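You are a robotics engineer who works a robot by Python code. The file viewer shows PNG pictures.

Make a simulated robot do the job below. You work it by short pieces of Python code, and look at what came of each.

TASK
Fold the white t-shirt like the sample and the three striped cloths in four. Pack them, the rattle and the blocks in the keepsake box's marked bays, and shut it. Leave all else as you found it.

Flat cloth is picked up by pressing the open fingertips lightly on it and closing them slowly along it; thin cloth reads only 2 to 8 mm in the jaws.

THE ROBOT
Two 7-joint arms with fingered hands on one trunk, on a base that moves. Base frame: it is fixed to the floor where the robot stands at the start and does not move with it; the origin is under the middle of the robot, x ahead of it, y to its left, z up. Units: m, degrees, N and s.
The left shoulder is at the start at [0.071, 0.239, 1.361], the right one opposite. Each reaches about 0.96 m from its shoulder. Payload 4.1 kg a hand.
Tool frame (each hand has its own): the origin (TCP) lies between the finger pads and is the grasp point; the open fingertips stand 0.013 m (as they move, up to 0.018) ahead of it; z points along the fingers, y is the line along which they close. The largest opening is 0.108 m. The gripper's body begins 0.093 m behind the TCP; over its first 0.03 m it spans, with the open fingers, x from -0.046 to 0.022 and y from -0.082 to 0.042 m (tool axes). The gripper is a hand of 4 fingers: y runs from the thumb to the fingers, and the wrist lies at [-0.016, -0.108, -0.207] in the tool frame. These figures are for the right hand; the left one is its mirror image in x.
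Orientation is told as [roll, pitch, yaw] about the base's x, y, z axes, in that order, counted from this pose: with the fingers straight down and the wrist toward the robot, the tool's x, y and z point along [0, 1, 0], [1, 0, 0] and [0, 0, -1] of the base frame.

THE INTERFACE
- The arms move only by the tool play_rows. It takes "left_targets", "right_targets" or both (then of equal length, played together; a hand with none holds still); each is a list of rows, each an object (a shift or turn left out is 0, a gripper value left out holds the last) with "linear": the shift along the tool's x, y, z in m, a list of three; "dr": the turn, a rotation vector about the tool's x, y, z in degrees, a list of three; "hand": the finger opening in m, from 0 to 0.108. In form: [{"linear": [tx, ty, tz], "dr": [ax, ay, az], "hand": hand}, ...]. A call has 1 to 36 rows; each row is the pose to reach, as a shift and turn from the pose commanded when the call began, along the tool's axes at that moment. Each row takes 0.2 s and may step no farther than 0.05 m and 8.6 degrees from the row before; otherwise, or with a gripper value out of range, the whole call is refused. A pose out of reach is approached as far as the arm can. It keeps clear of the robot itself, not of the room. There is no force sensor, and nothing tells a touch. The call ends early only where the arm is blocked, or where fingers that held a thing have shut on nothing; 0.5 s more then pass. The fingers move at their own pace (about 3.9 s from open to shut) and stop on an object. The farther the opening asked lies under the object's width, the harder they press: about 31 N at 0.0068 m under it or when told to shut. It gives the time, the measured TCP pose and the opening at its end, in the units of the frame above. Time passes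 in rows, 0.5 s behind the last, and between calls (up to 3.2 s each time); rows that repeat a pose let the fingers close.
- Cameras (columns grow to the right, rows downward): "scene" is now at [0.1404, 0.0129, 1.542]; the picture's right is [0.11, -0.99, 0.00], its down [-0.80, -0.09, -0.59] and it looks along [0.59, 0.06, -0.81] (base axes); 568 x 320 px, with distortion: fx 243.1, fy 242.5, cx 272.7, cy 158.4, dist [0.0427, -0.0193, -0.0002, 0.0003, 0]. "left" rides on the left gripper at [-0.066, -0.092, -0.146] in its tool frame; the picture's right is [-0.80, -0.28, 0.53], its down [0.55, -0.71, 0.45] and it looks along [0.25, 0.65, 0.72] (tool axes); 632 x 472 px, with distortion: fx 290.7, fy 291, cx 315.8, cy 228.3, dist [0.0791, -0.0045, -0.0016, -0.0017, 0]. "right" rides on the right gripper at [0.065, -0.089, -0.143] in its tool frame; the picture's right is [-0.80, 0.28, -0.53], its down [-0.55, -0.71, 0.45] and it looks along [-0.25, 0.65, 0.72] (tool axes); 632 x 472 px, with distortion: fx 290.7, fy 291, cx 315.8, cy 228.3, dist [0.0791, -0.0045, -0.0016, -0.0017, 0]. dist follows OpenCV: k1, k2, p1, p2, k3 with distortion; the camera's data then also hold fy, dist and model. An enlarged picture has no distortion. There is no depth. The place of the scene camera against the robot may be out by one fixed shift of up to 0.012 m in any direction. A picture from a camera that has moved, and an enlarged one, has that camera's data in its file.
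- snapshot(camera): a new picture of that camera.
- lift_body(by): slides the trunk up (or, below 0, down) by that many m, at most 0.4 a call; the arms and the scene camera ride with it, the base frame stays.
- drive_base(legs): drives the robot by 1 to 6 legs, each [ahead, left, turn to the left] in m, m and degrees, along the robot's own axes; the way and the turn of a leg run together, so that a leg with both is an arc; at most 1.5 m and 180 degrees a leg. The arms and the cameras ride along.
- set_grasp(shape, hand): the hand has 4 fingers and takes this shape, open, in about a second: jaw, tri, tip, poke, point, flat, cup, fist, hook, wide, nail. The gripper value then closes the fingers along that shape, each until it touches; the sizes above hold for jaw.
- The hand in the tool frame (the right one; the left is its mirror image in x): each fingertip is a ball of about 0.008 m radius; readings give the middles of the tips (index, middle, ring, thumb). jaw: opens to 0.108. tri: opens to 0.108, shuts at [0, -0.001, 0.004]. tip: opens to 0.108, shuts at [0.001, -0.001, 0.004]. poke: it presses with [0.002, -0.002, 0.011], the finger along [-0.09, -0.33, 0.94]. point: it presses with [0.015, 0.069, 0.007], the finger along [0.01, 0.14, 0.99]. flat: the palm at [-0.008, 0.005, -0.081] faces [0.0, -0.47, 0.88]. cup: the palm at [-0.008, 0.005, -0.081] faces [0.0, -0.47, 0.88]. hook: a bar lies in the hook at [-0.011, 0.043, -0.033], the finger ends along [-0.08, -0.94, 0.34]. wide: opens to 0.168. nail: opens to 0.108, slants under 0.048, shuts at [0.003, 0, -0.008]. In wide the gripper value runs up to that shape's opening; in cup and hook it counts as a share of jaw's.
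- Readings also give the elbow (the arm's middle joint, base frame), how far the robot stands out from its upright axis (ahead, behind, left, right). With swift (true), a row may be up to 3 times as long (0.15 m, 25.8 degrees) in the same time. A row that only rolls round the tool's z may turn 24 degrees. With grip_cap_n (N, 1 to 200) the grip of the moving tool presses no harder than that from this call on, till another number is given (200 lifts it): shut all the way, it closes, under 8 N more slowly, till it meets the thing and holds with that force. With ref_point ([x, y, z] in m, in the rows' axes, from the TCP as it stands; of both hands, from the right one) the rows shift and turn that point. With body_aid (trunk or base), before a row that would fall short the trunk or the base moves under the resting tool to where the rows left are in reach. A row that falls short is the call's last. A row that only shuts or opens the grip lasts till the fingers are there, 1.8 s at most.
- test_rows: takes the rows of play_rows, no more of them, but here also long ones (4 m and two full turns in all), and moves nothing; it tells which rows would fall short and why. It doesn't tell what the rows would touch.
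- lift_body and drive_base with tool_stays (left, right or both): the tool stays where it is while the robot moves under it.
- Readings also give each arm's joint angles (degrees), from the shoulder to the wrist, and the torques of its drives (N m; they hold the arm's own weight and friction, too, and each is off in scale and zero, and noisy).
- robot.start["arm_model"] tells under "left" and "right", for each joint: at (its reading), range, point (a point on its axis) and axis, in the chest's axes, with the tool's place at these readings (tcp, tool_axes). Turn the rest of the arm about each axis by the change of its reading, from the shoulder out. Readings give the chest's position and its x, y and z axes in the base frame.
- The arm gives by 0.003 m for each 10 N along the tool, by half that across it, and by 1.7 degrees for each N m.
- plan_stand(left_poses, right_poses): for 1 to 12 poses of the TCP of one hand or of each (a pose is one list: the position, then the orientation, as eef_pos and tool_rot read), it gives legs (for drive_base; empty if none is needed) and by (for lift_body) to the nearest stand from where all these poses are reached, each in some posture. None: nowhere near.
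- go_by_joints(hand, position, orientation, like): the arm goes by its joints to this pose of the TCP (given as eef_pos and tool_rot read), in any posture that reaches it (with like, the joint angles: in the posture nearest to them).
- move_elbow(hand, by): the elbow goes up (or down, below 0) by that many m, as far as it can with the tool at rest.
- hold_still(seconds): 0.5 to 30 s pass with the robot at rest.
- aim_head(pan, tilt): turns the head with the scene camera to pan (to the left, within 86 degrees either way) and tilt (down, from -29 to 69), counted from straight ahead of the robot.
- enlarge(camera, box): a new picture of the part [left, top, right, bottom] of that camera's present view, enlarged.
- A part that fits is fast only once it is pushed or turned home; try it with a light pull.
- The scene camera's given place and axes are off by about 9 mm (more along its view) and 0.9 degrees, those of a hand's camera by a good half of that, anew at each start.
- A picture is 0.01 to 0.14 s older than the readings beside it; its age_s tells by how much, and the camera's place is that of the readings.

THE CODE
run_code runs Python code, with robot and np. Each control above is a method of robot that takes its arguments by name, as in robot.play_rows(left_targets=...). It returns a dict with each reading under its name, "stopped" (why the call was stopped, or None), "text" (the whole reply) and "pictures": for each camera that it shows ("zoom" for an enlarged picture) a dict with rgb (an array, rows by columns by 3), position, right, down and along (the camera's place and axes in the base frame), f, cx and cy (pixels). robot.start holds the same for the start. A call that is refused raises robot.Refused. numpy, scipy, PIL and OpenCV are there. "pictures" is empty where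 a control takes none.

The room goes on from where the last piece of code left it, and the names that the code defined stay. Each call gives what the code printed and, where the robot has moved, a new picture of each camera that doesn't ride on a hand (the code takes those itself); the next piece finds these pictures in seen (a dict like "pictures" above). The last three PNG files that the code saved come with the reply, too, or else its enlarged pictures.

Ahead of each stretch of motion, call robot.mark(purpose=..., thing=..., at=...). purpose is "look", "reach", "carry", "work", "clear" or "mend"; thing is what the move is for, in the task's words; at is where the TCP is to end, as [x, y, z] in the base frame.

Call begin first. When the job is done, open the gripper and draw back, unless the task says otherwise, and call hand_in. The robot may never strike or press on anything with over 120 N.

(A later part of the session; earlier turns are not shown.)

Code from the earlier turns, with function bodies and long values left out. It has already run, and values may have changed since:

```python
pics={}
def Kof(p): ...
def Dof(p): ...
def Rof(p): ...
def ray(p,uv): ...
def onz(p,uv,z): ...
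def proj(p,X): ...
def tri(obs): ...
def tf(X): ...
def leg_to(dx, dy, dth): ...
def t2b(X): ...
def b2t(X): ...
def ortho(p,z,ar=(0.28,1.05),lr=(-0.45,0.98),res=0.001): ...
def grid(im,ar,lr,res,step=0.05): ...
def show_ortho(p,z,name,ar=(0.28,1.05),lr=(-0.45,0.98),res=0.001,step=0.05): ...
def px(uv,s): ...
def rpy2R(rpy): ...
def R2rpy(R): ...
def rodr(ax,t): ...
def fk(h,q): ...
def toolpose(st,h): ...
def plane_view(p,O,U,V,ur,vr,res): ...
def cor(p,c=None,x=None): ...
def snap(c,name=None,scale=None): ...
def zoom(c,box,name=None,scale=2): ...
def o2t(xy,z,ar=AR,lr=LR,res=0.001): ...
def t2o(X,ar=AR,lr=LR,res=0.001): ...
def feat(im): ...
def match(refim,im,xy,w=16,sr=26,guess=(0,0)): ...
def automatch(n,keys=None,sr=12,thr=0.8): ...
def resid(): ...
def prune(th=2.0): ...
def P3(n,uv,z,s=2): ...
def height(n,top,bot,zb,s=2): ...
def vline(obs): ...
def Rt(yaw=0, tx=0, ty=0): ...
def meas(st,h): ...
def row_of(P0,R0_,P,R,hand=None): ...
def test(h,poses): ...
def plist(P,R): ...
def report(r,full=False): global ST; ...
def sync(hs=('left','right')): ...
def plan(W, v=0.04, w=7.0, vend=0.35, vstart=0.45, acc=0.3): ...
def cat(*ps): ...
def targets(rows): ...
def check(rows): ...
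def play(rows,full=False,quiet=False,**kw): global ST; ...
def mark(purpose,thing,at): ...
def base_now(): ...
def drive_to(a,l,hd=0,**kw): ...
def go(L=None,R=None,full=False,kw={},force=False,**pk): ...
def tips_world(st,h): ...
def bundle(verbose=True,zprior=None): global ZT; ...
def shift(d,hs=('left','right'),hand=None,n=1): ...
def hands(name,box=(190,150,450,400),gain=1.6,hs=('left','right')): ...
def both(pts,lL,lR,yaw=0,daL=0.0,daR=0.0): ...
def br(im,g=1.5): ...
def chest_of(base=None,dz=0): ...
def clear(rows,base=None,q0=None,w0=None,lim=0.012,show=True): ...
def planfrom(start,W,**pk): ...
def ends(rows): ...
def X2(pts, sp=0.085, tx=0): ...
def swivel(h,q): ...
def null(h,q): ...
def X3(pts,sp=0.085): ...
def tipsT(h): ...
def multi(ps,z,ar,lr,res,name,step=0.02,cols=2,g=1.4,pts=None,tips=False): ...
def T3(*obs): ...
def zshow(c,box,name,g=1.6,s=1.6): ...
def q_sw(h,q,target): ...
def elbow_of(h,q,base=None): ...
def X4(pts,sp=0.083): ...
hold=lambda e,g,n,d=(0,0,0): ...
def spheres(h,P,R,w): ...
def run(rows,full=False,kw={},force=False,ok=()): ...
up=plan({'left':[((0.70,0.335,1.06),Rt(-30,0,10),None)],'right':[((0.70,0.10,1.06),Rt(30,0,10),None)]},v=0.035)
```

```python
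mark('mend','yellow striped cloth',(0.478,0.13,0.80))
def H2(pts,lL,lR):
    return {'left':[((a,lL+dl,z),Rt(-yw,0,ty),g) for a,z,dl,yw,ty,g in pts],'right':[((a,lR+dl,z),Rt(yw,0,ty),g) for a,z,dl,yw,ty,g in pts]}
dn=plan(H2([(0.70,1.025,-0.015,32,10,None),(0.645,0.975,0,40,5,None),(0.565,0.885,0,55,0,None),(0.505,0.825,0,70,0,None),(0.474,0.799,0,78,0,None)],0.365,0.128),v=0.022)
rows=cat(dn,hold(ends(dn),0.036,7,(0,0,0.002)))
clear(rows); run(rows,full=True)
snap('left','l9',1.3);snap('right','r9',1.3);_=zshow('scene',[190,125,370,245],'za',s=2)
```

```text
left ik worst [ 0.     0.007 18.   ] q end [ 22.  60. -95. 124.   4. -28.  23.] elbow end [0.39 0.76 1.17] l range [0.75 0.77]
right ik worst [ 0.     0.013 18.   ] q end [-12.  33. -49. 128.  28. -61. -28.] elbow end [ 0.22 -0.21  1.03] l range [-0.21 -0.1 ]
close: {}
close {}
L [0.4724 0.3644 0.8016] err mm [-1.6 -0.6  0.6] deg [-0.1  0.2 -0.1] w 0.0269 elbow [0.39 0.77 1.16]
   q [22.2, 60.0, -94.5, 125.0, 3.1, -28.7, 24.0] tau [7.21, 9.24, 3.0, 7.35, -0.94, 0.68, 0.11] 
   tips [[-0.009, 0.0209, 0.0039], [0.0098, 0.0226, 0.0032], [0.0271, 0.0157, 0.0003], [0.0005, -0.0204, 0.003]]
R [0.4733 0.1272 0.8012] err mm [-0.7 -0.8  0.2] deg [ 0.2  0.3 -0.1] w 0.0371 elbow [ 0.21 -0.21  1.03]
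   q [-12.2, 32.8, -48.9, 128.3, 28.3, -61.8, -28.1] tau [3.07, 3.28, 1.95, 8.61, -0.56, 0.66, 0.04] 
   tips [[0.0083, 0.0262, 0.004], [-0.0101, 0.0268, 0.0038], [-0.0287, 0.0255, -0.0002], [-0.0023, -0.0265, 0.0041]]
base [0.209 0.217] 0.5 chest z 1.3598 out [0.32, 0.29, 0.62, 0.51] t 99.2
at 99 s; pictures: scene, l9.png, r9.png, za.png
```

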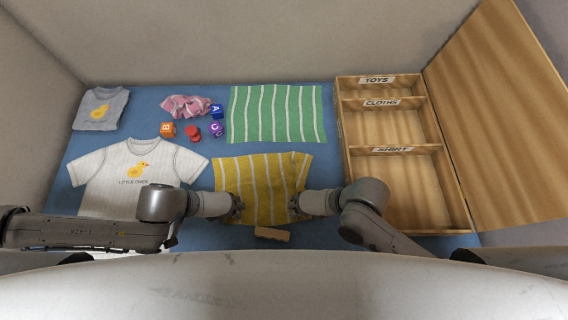

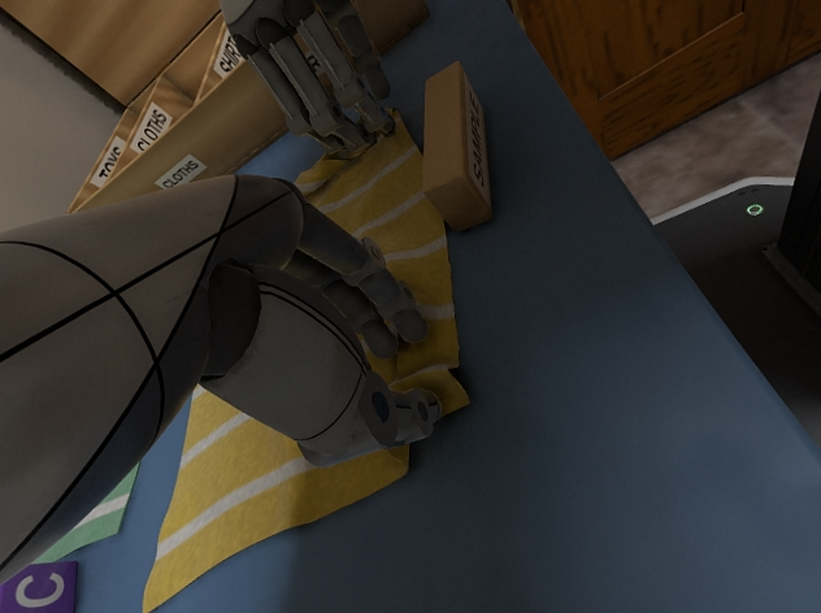

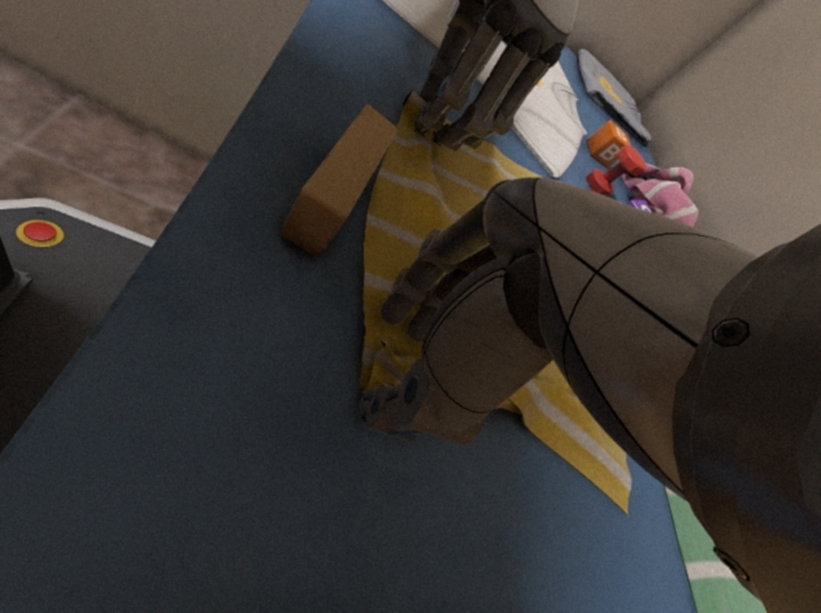

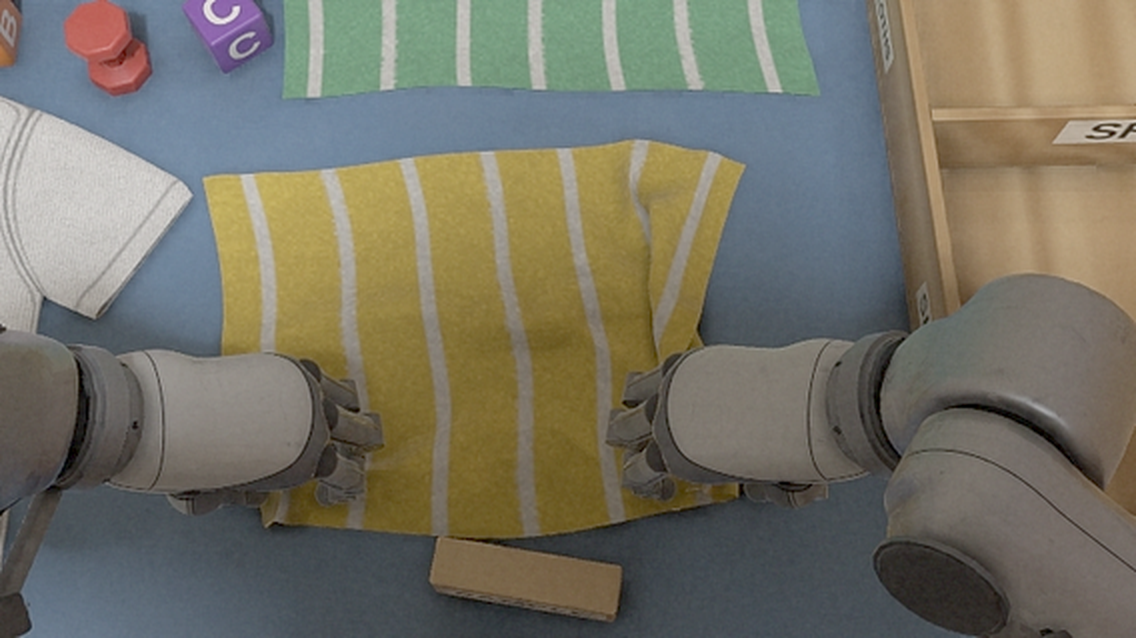

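```python
mark('clear','yellow striped cloth',(0.50,0.075,0.87))
up=plan({'left':[((0.478,0.37,0.83),Rt(-78),0.036),((0.50,0.41,0.875),Rt(-80),None)],'right':[((0.478,0.122,0.83),Rt(78),0.036),((0.50,0.06,0.885),Rt(70),None)]},v=0.03)
run(up)
zshow('scene',[195,135,345,235],'za',s=2); snap('left','l9',1.3);snap('right','r9',1.3)
multi([pics['za'],pics['r9']],0.781,(0.42,0.74),(0.02,0.46),0.00055,'m1',cols=2)
```

```text
close {}
L [0.4986 0.4093 0.8766] err mm [-1.4 -0.7  1.6] deg [-0.2 -0.2 -0.1] w 0.0352 elbow [0.41 0.8  1.26]
R [0.499  0.0591 0.8858] err mm [-1.  -0.9  0.8] deg [-0.2  0.3 -0.3] w 0.0371 elbow [ 0.21 -0.26  1.07]
base [0.209 0.217] 0.5 chest z 1.3611 out [0.35, 0.29, 0.66, 0.56] t 100.9
at 101 s; pictures: scene, l9.png, r9.png, m1.png
```

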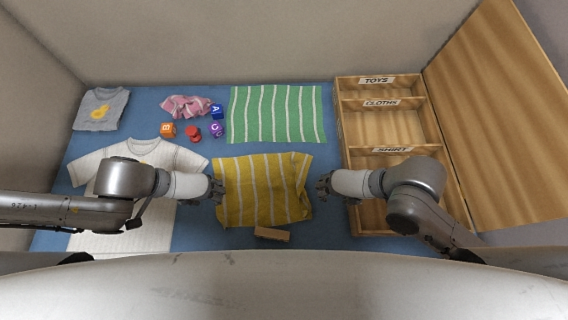

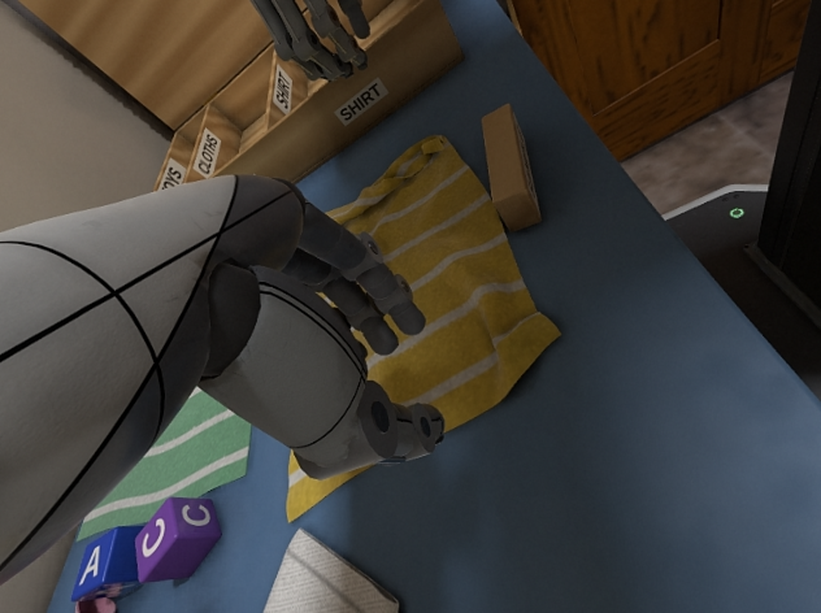

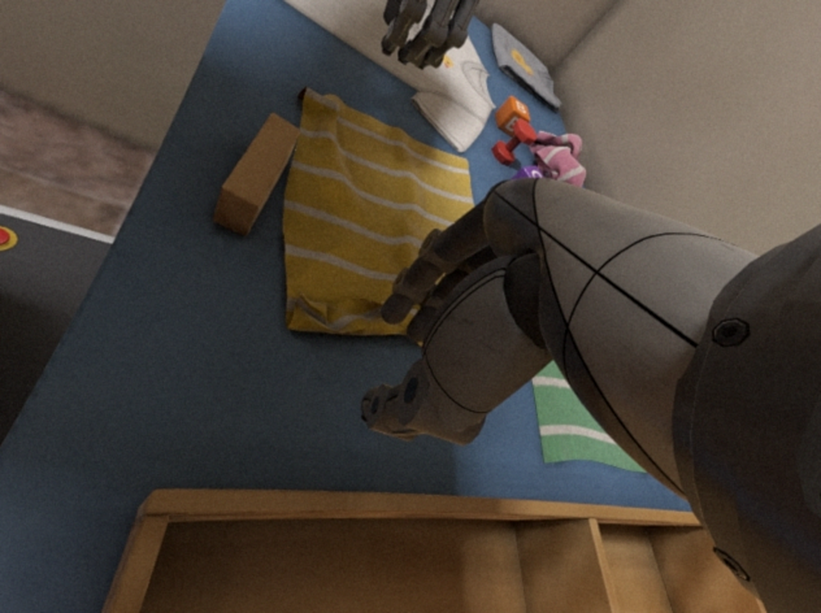

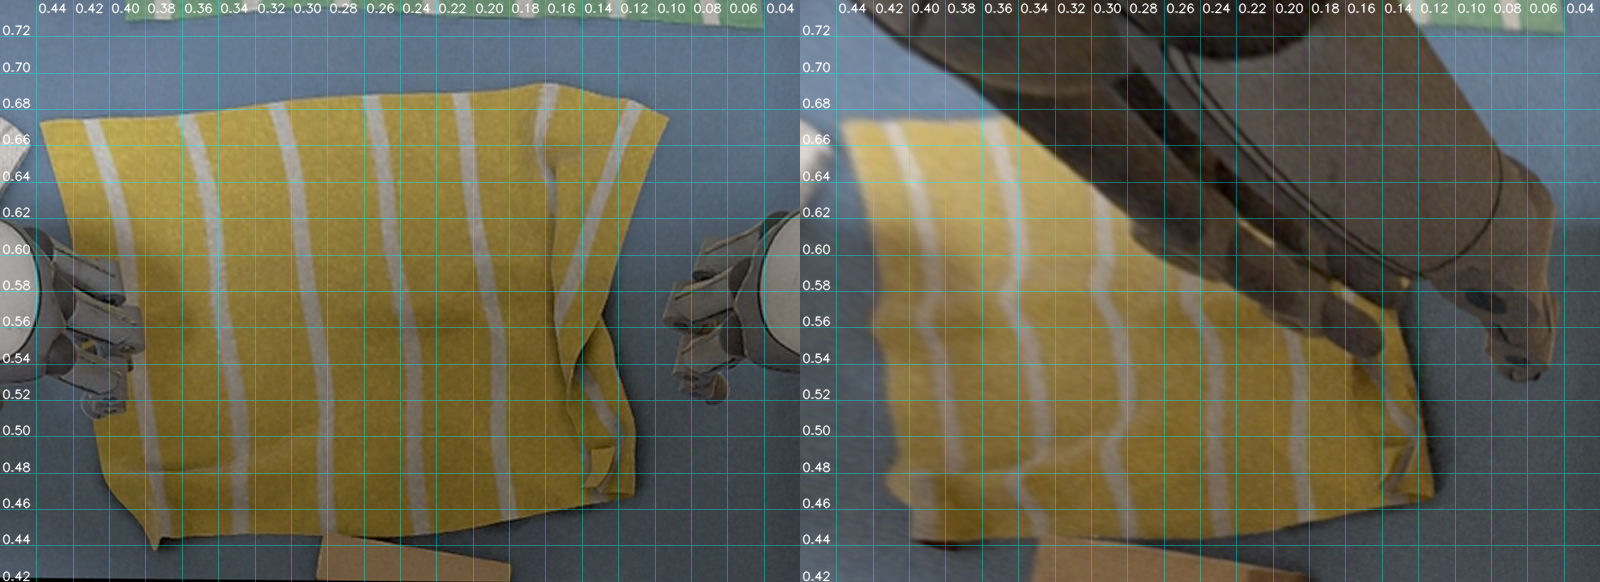

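```python
zshow('right',[205,200,325,275],'zc',g=1.9);zshow('left',[250,85,440,320],'zb',g=1.9);_=zshow('scene',[270,165,330,230],'za',s=2,g=1.9)
```

```text
at 101 s; pictures: zc.png, zb.png, za.png
```

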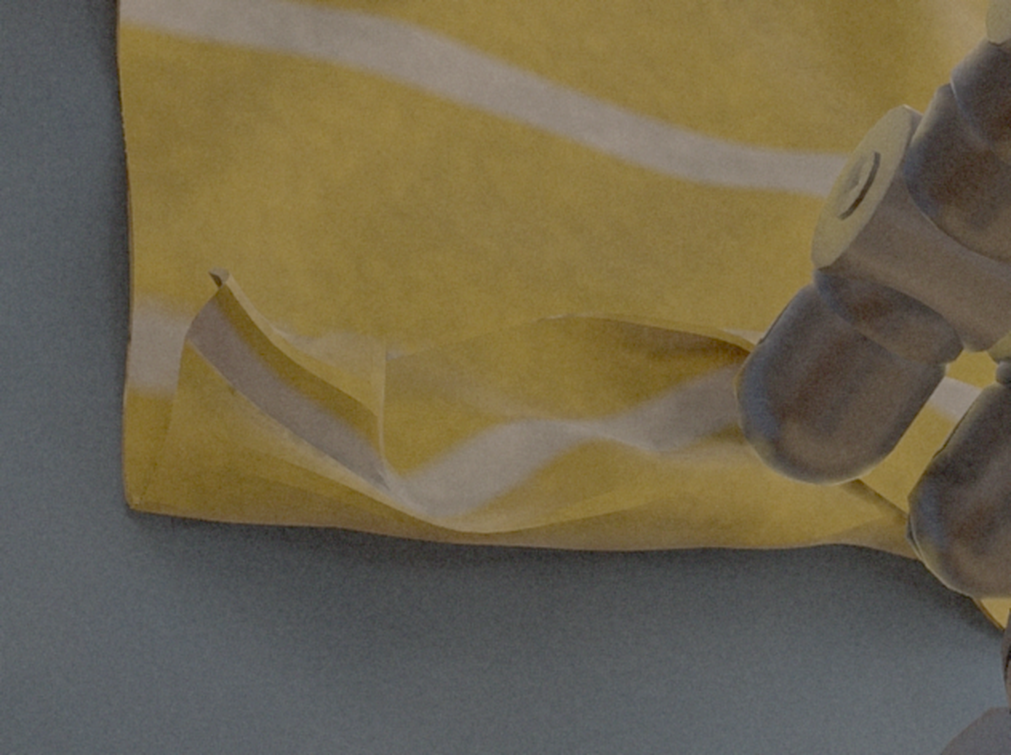

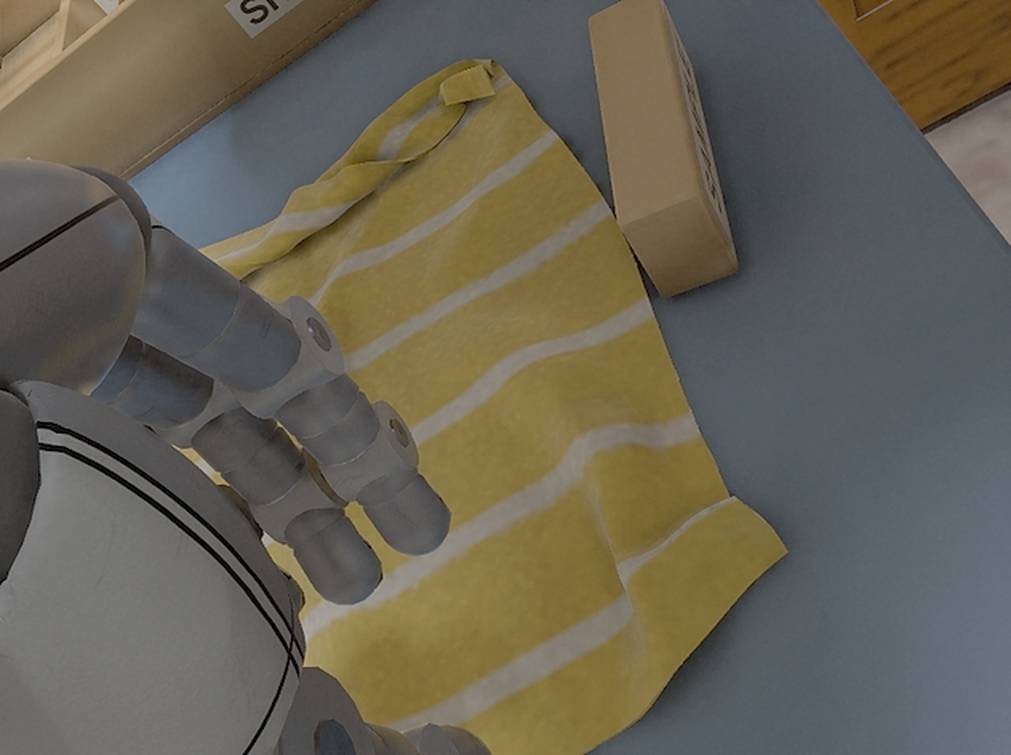

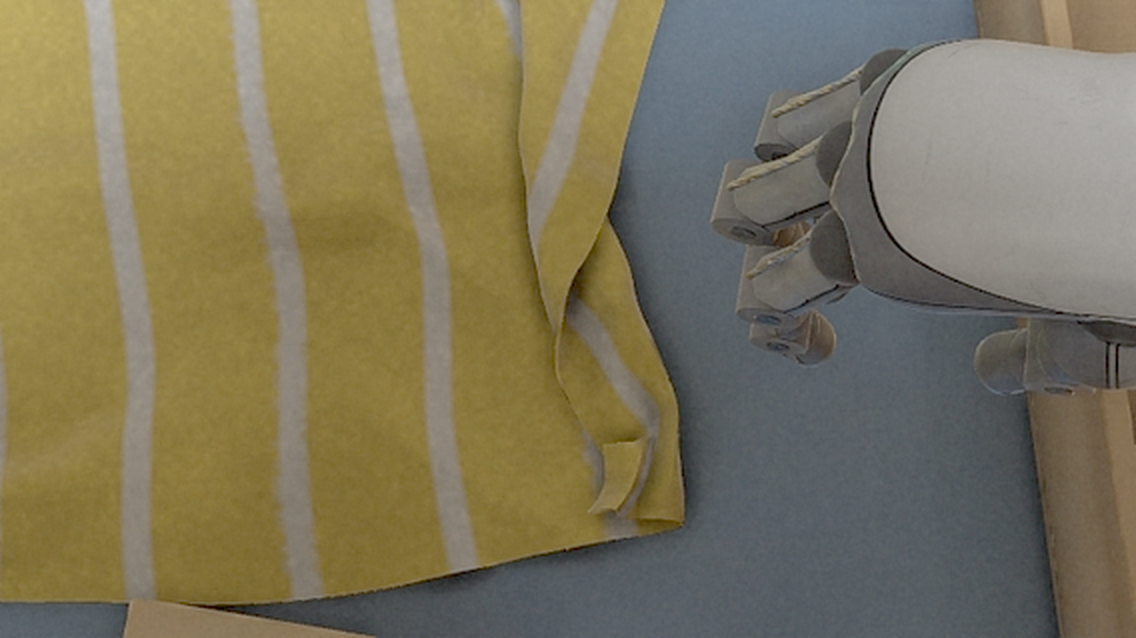

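```python
mark('mend','yellow striped cloth',(0.523,0.058,0.792))
ap=plan({'left':[((0.52,0.36,0.84),Rt(-45),0.06),((0.525,0.345,0.789),Rt(-35),None)],'right':[((0.52,0.15,0.845),Rt(20),0.06),((0.523,0.178,0.7925),Rt(8),None)]},vend=0.15)
sw=planfrom(ends(ap),{'left':[(None,None,None)],'right':[((0.523,0.060,0.7918),Rt(8),None)]},v=0.012)
run(cat(ap,sw),full=True)
zshow('scene',[195,135,355,235],'za',s=2); snap('left','l9',1.3);_=snap('right','r9',1.3)
```

```text
close {}
L [0.5238 0.3432 0.793 ] err mm [-1.2 -1.8  4. ] deg [-0.4  0.2 -0.1] w 0.0602 elbow [0.3  0.71 1.08]
   q [3.8, 46.9, -74.7, 120.4, -16.4, -50.4, 56.3] tau [2.57, 7.28, 2.0, 4.68, -0.53, -0.21, 0.02] 
   tips [[-0.0091, 0.0384, 0.0047], [0.0094, 0.0384, 0.0034], [0.0276, 0.0376, 0.0002], [0.0038, -0.0385, 0.0028]]
R [0.5216 0.0596 0.7935] err mm [-1.4 -0.4  1.7] deg [-0.1  0.1 -0.2] w 0.0601 elbow [ 0.13 -0.14  1.02]
   q [-24.7, 22.5, -43.1, 120.1, -22.8, -56.5, 40.1] tau [-1.95, 3.21, 1.04, 7.1, -1.28, 0.11, -0.04] 
   tips [[0.0085, 0.0363, 0.0034], [-0.0107, 0.0387, 0.0038], [-0.0278, 0.0381, 0.0004], [-0.0046, -0.0383, 0.0026]]
base [0.209 0.217] 0.5 chest z 1.3602 out [0.4, 0.29, 0.57, 0.44] t 106.0
at 106 s; pictures: scene, za.png, l9.png, r9.png
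```

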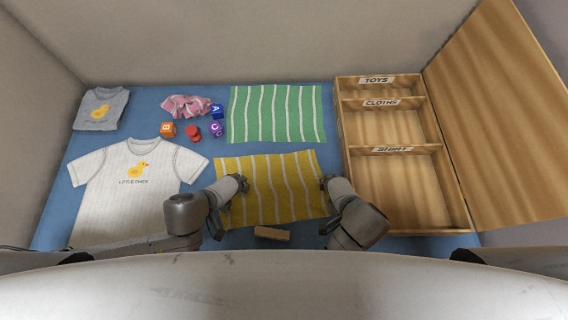

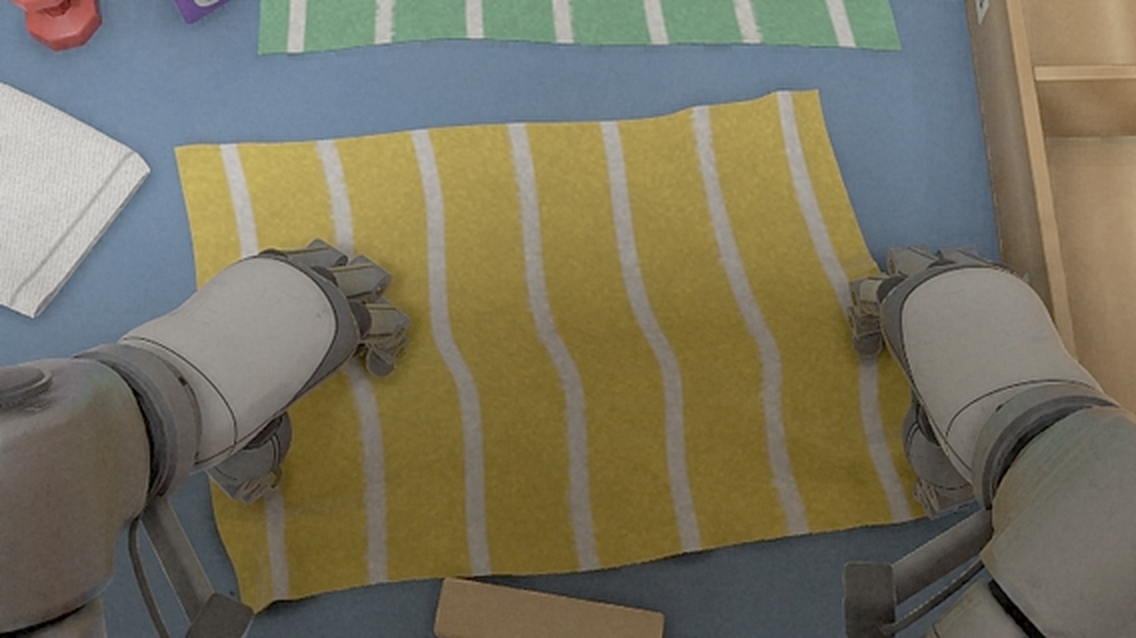

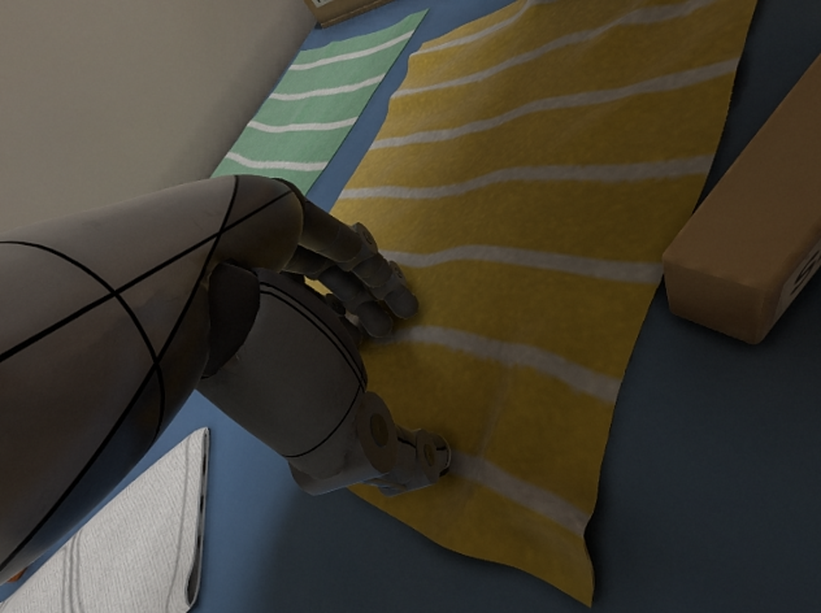

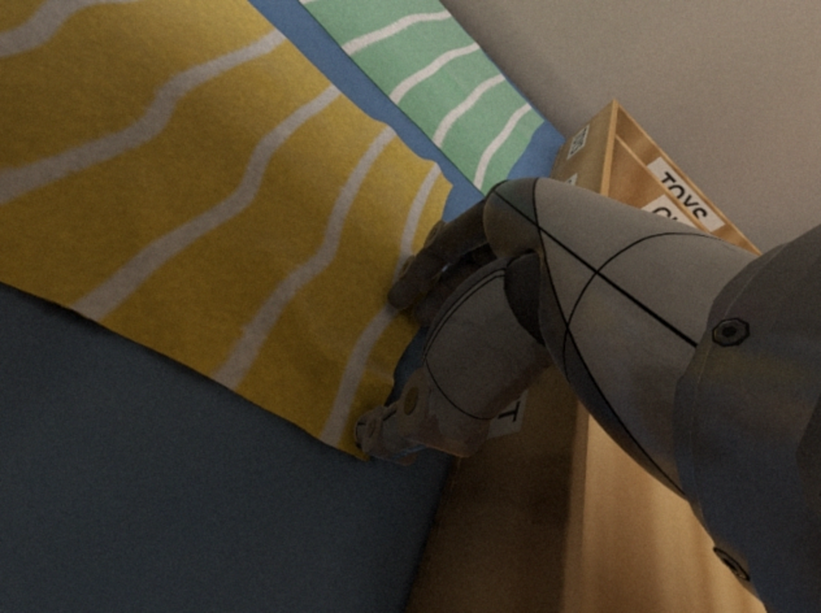

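```python
for uv in [(588,569),(581,520),(516,123),(524,165),(177,147),(819,90),(925,517),(258,612)]: print(uv,P3('za',uv,0.781))
Pn=P3('za',(581,518),0.781); Pf=P3('za',(523,166),0.781)
mark('reach','yellow striped cloth',(Pf[0],Pf[1],0.791))
yw=6
ap=plan({'left':[((0.52,0.335,0.83),Rt(-45),0.034),((Pn[0]+0.004,Pn[1]+0.02,0.84),Rt(-80),None),((Pn[0],Pn[1],0.815),Rt(-90+yw),None),((Pn[0],Pn[1],0.7905),Rt(-90+yw),None)],
         'right':[((0.535,0.07,0.83),Rt(20),0.034),((Pf[0]-0.01,Pf[1]-0.05,0.845),Rt(80),None),((Pf[0],Pf[1],0.815),Rt(90+yw),None),((Pf[0],Pf[1],0.7905),Rt(90+yw),None)]},vend=0.15)
clear(ap); run(ap,full=True)
multi([snap('left'),snap('right')],0.781,(0.42,0.72),(0.15,0.35),0.0004,'m1',cols=2,tips=True)
```

```text
(588, 569) [0.4505 0.2138 0.781 ]
(581, 520) [0.4735 0.2168 0.781 ]
(516, 123) [0.6842 0.2489 0.781 ]
(524, 165) [0.6596 0.2446 0.781 ]
(177, 147) [0.6733 0.4303 0.781 ]
(819, 90) [0.7008 0.0861 0.781 ]
(925, 517) [0.4731 0.0529 0.781 ]
(258, 612) [0.4323 0.3691 0.781 ]
left ik worst [ 0.     0.019 12.   ] q end [ 30.  38. -99. 119.   8. -41.  25.] elbow end [0.46 0.65 1.09] l range [0.65 0.73]
right ik worst [ 0.     0.006 15.   ] q end [ 37.  28. -73.  97.  60. -47. -29.] elbow end [ 0.52 -0.15  1.09] l range [-0.23 -0.15]
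close: {('left', 'sign'): (0.009, 15, 4), ('right', 'lid2'): (-0.003, 8, 25), ('right', 'lid3'): (0.002, 8, 25)}
close {('left', 'sign'): (0.009, 15, 4), ('right', 'lid2'): (-0.003, 8, 25), ('right', 'lid3'): (0.002, 8, 25)}
Traceback (most recent call last):
  File "code62", line 7, in <module>
    clear(ap); run(ap,full=True)
               ~~~^^^^^^^^^^^^^^
  File "code53", line 17, in run
    if bad and not force: raise RuntimeError('NOT RUN, would touch '+str(bad))
                          ^^^^^^^^^^^^^^^^^^^^^^^^^^^^^^^^^^^^^^^^^^^^^^^^^^^^
RuntimeError: NOT RUN, would touch {('right', 'lid2'): (-0.003, 8, 25)}
at 106 s; pictures: scene
```

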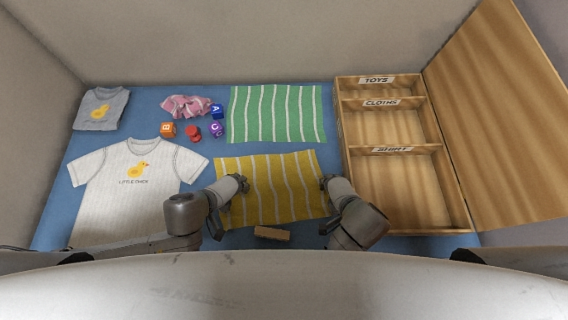

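```python
ap=plan({'left':[((0.52,0.335,0.83),Rt(-45),0.034),((Pn[0]+0.004,Pn[1]+0.04,0.84),Rt(-78),None),((Pn[0],Pn[1],0.815),Rt(-90+yw),None),((Pn[0],Pn[1],0.7905),Rt(-90+yw),None)],
         'right':[((0.545,0.085,0.83),Rt(10),0.034),((Pf[0]-0.005,Pf[1]-0.015,0.845),Rt(50),None),((Pf[0],Pf[1],0.815),Rt(90+yw-3),None),((Pf[0],Pf[1],0.7905),Rt(90+yw-3),None)]},vend=0.15)
run(ap,full=True)
multi([snap('left'),snap('right')],0.781,(0.42,0.72),(0.15,0.35),0.0004,'m1',cols=2,tips=True)
```

```text
close {('left', 'sign'): (0.009, 17, 4)}
L [0.4728 0.2152 0.7935] err mm [-1.7 -1.6  3. ] deg [-0.2  0.1 -0.1] w 0.0323 elbow [0.46 0.65 1.08]
   q [29.1, 37.8, -98.1, 119.3, 7.9, -42.4, 24.5] tau [8.62, 4.89, 2.29, 5.66, -0.52, 0.14, 0.07] 
   tips [[-0.0083, 0.0242, 0.0038], [0.0101, 0.0247, 0.0036], [0.027, 0.0246, -0.0007], [0.0025, -0.0247, 0.0022]]
R [0.6579 0.2449 0.7933] err mm [-1.1 -0.2  2.8] deg [-0.2  0.1 -0.2] w 0.0318 elbow [ 0.49 -0.15  1.06]
   q [30.7, 26.0, -66.3, 99.2, 54.8, -52.6, -28.6] tau [14.13, 2.64, 4.41, 4.44, -0.64, 0.12, 0.0] 
   tips [[0.0093, 0.0245, 0.0041], [-0.0098, 0.0234, 0.0044], [-0.028, 0.0245, -0.0002], [-0.0016, -0.0253, 0.0029]]
base [0.209 0.217] 0.5 chest z 1.3612 out [0.52, 0.29, 0.51, 0.43] t 110.1
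at 110 s; pictures: scene, m1.png
```

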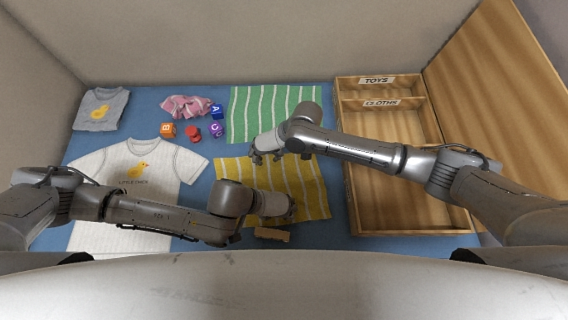

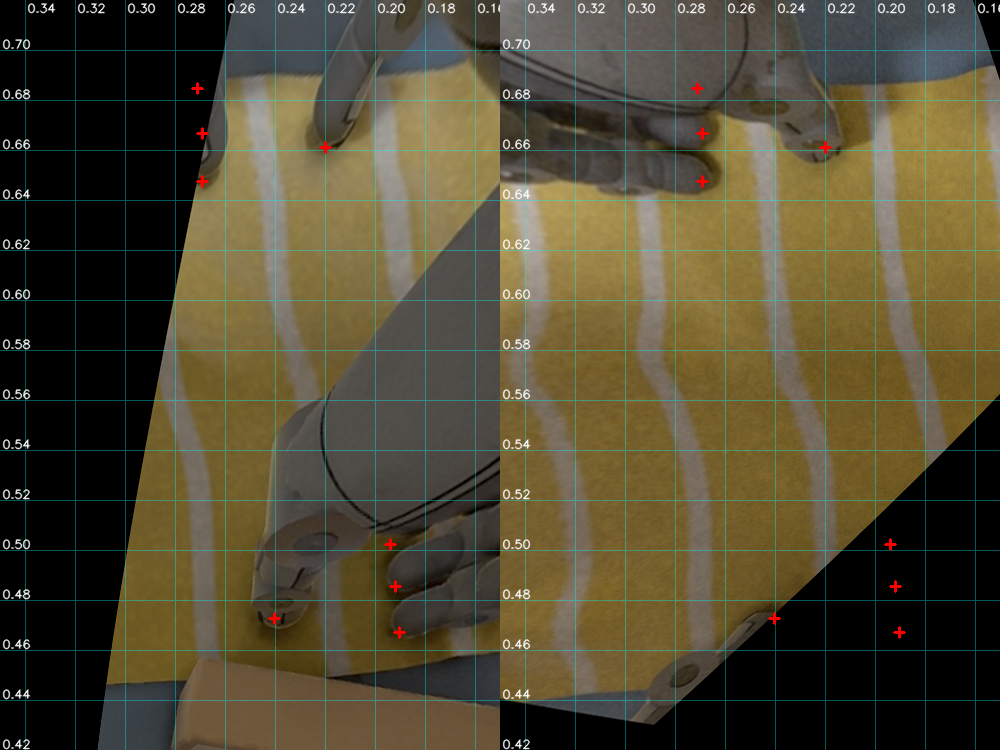

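```python
mark('work','yellow striped cloth',(0.70,0.235,0.975))
play(shift((0,0,0),hand=0,n=1),quiet=True)
up=plan({'left':[((0.48,0.222,0.85),Rt(-87),None),((0.503,0.235,0.975),Rt(-90,0,5),None)],'right':[((0.672,0.24,0.85),Rt(90),None),((0.70,0.235,0.975),Rt(90,0,-8),None)]},v=0.022,vend=0.2)
clear(up); run(up,full=True)
snap('left','l9',1.3);snap('right','r9',1.3);_=zshow('scene',[200,100,340,225],'za',s=2)
```

```text
left ik worst [ 0.017  1.841 10.   ] q end [  52.   51. -100.  142.   21.  -42.   29.] elbow end [0.55 0.7  1.23] l range [0.65 0.7 ]
right ik worst [0.    0.024 9.   ] q end [ 46.  30. -59. 115.  61. -75.  -9.] elbow end [ 0.57 -0.15  1.14] l range [-0.16 -0.15]
close: {}
close {}
L [0.5021 0.2338 0.9761] err mm [-0.9 -1.2  1.1] deg [ 0.1 -0.   0.1] w 0.0 elbow [0.56 0.69 1.23]
   q [53.7, 50.5, -102.1, 144.1, 19.0, -42.7, 31.9] tau [13.04, 4.72, 4.82, 6.16, -1.03, 0.92, 0.09] 
   tips [[-0.0098, 0.0051, 0.0056], [0.0109, 0.0026, 0.0057], [0.0268, -0.0005, -0.0002], [-0.0011, -0.0078, 0.0037]]
R [0.6988 0.2342 0.975 ] err mm [-1.2 -0.8  0. ] deg [0. 0. 0.] w 0.0 elbow [ 0.57 -0.15  1.14]
   q [45.4, 30.6, -59.1, 116.1, 60.5, -74.4, -8.5] tau [19.73, 4.06, 8.5, 4.84, -1.14, 0.72, -0.05] 
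   tips [[0.01, 0.0034, 0.0048], [-0.0074, 0.0044, 0.0057], [-0.0274, 0.0003, -0.0004], [0.0017, -0.005, 0.0025]]
base [0.209 0.217] 0.5 chest z 1.3612 out [0.55, 0.29, 0.55, 0.44] t 116.0
at 117 s; pictures: scene, l9.png, r9.png, za.png
```

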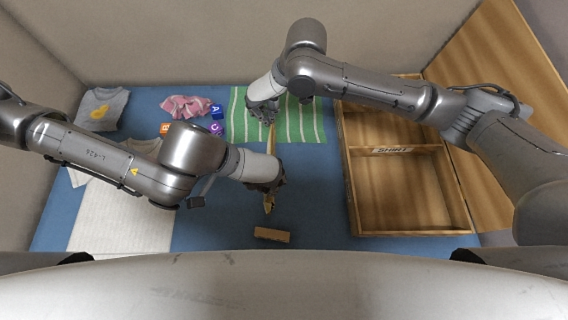

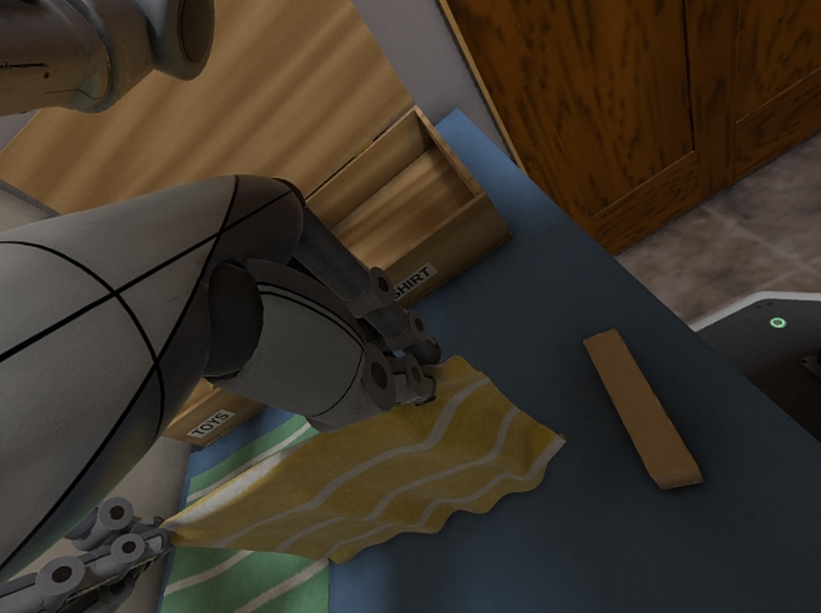

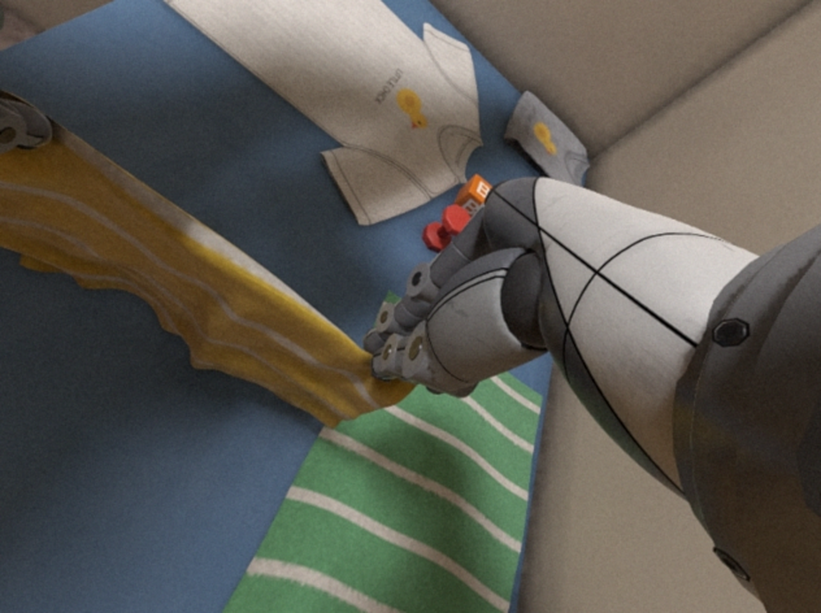

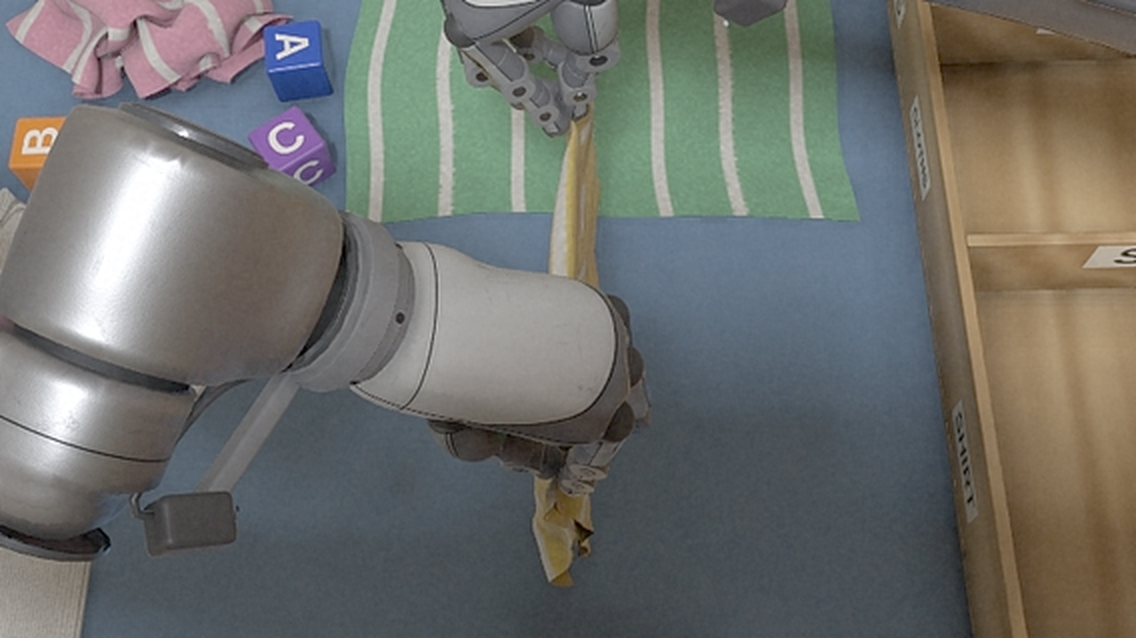

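```python
mark('work','yellow striped cloth',(0.68,0.355,0.803))
def X5(pts,sp):
    return {'left':[((a-sp/2,l,z),Rt(-90,0,ln),g) for a,l,z,ln,g in pts],'right':[((a+sp/2,l,z),Rt(90,0,-ln),g) for a,l,z,ln,g in pts]}
d0=plan(X5([(0.595,0.16,0.968,18,None)],0.197),v=0.022,vend=0.25)
dn=planfrom(ends(d0),X5([(0.59,0.185,0.945,18,None),(0.585,0.27,0.875,18,None),(0.583,0.355,0.802,20,None)],0.197),v=0.02,vstart=0.3)
rows=cat(d0,dn); clear(rows); run(rows)
ar=(0.44,0.74);lr=(0.10,0.42)
multi([zoom('scene',[200,130,330,235]),snap('left'),snap('right')],0.782,ar,lr,0.00055,'m1',cols=3,tips=True)
```

```text
left ik worst [0.007 0.799 0.   ] q end [ 27.  61. -99. 111.   4.   9.  17.] elbow end [0.41 0.77 1.18] l range [0.66 0.77]
right ik worst [0.    0.007 1.   ] q end [ 46.   4. -75.  78.  47. -67. -10.] elbow end [0.56 0.02 1.09] l range [-0.19  0.02]
close: {('right', 'C'): (0.002, 21, 11)}
close {('right', 'C'): (0.002, 21, 11)}
L [0.4837 0.354  0.8021] err mm [-0.8 -1.   0.1] deg [-0.1  0.2 -0. ] w 0.0 elbow [0.41 0.77 1.18]
R [0.6804 0.3549 0.8018] err mm [-1.1 -0.1 -0.2] deg [-0.3  0.1  0.1] w 0.0 elbow [0.56 0.01 1.09]
base [0.209 0.217] 0.5 chest z 1.3612 out [0.53, 0.29, 0.63, 0.3] t 121.8
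at 122 s; pictures: scene, m1.png
```

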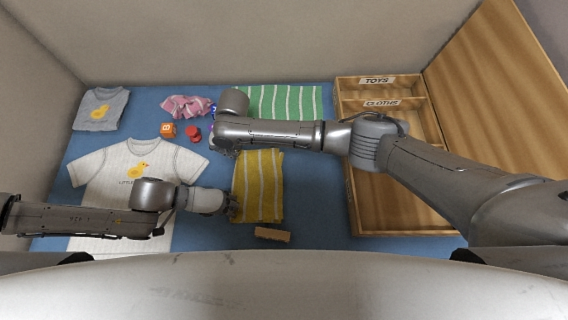

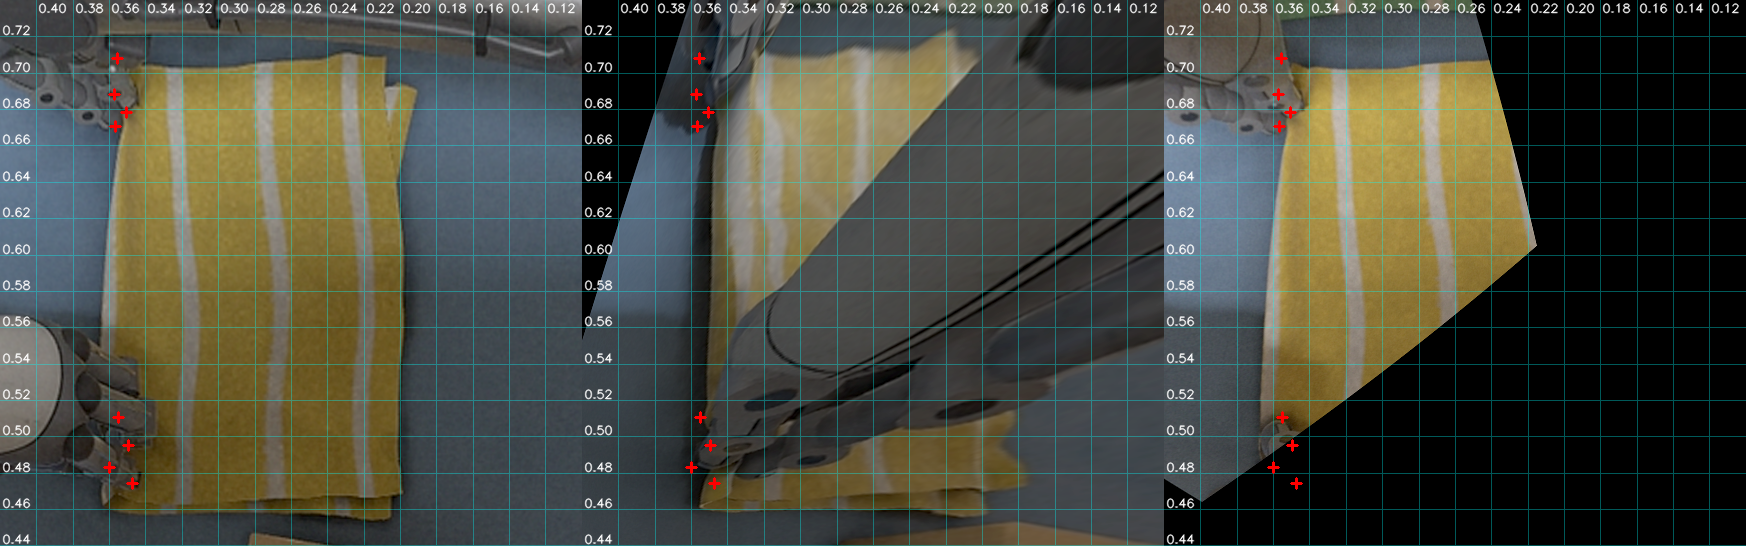

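```python
def V2(pts,sp):
    return {'left':[((a,l+sp/2,z),Rt(yL,0,ty),g) for a,l,z,yL,yR,ty,g in pts],'right':[((a,l-sp/2,z),Rt(yR,0,ty),g) for a,l,z,yL,yR,ty,g in pts]}
rel=plan({'left':[((0.4845,0.360,0.806),Rt(-90,0,12),0.036)],'right':[((0.6815,0.359,0.808),Rt(90,0,-8),0.036)]},v=0.0016,w=2.5,vend=1,vstart=1)
ap=planfrom(ends(rel),{'left':[((0.487,0.372,0.84),Rt(-85,0,8),None),((0.56,0.36,0.85),Rt(-35),None),((0.581,0.348,0.82),Rt(-14),None)],
   'right':[((0.675,0.355,0.845),Rt(85,0,-5),None),((0.61,0.225,0.85),Rt(35),None),((0.581,0.222,0.82),Rt(14),None)]})
rows=cat(rel,ap); print(len(rel['left']),check(rows)); qa=clear(rows)
print([swivel(h,qa[h]) for h in qa])
car=planfrom(ends(ap),V2([(0.59,0.275,0.90,-16,12,0,0),(0.68,0.13,1.0,-24,4,0,0),(0.80,-0.10,1.0,-30,0,5,0),(0.835,-0.125,0.925,-30,0,5,0),(0.79,-0.125,0.86,-30,0,0,0),(0.737,-0.125,0.812,-30,0,-5,0)],0.126))
print(check(cat(ap,car))); clear(car,q0=qa,w0=0)
for b in (0.217,0.15):
    q1={h:q_sw(h,qa[h],15) for h in qa}; print('low elbows',b); clear(car,base=(0.21,b,0),q0=q1,w0=0)
```

```text
5 (19, ['every row is in reach'])
left ik worst [0.    0.019 4.   ] q end [  4.  40. -67. 121. -15. -66.  66.] elbow end [0.31 0.68 1.05] l range [0.68 0.78]
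right ik worst [ 0.     0.023 18.   ] q end [ -4.  12. -60. 110. -25. -73.  48.] elbow end [ 0.26 -0.07  0.98] l range [-0.13  0.01]
close: {('right', 'C'): (0.004, 4, 10), ('L', 'R'): (-0.005, 18, (20, 20))}
[np.float64(49.41045297510668), np.float64(5.597548640239673)]
(36, ['every row is in reach'])
left ik worst [ 0.     0.006 21.   ] q end [ 46. -16. -75.  50.  13. -56.  57.] elbow end [0.51 0.29 1.1 ] l range [0.29 0.69]
right ik worst [ 0.     0.003 21.   ] q end [ -0.  28.  -9. 100.  20. -63.  14.] elbow end [ 0.31 -0.2   1.02] l range [-0.22 -0.06]
close: {('L', 'R'): (-0.005, 1, (20, 20))}
low elbows 0.217
left ik worst [ 0.002  0.14  19.   ] q end [ 38. -21. -61.  48.   1. -57.  47.] elbow end [0.48 0.27 1.08] l range [0.27 0.56]
right ik worst [ 0.     0.003 21.   ] q end [ -0.  35. -16. 101.  22. -60.  22.] elbow end [ 0.31 -0.24  1.04] l range [-0.26 -0.09]
close: {('right', 'lid2'): (-0.015, 14, 25), ('right', 'lid3'): (-0.015, 14, 25), ('L', 'R'): (-0.005, 1, (20, 20))}
low elbows 0.15
left ik worst [ 0.     0.006 21.   ] q end [ 30. -12. -58.  65.  -1. -63.  41.] elbow end [0.47 0.27 1.05] l range [0.27 0.56]
right ik worst [ 0.     0.003 21.   ] q end [  0.  28. -18. 104.  13. -65.  25.] elbow end [ 0.31 -0.26  1.02] l range [-0.27 -0.09]
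close: {('right', 'rightwall'): (0.003, 14, 25), ('right', 'lid2'): (-0.041, 14, 25), ('right', 'lid3'): (-0.035, 14, 25), ('L', 'R'): (-0.005, 1, (20, 20))}
at 122 s; pictures: scene
```

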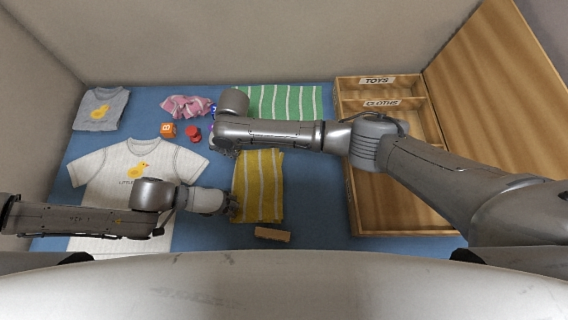

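```python
mark('reach','yellow striped cloth',(0.581,0.222,0.82))
ap=planfrom(ends(rel),{'left':[((0.487,0.372,0.84),Rt(-85,0,8),None),((0.56,0.36,0.85),Rt(-35),None),((0.581,0.349,0.82),Rt(-17),None)],
   'right':[((0.675,0.355,0.845),Rt(85,0,-5),None),((0.61,0.225,0.85),Rt(35),None),((0.581,0.222,0.82),Rt(17),None)]})
run(cat(rel,ap))
multi([zoom('scene',[200,130,330,235]),snap('left'),snap('right')],0.782,ar,lr,0.00055,'m1',cols=3,tips=True)
```

```text
close {('right', 'C'): (0.004, 4, 10), ('L', 'R'): (0.007, 17, (20, 20))}
L [0.5803 0.3479 0.8211] err mm [-0.7 -1.1  1.1] deg [-0.1  0.  -0.1] w 0.0347 elbow [0.33 0.69 1.06]
R [0.5792 0.2212 0.8204] err mm [-1.8 -0.8  0.4] deg [-0.2 -0.  -0. ] w 0.0369 elbow [ 0.26 -0.08  0.98]
base [0.209 0.217] 0.5 chest z 1.3606 out [0.44, 0.29, 0.55, 0.37] t 125.9
at 126 s; pictures: scene, m1.png
```

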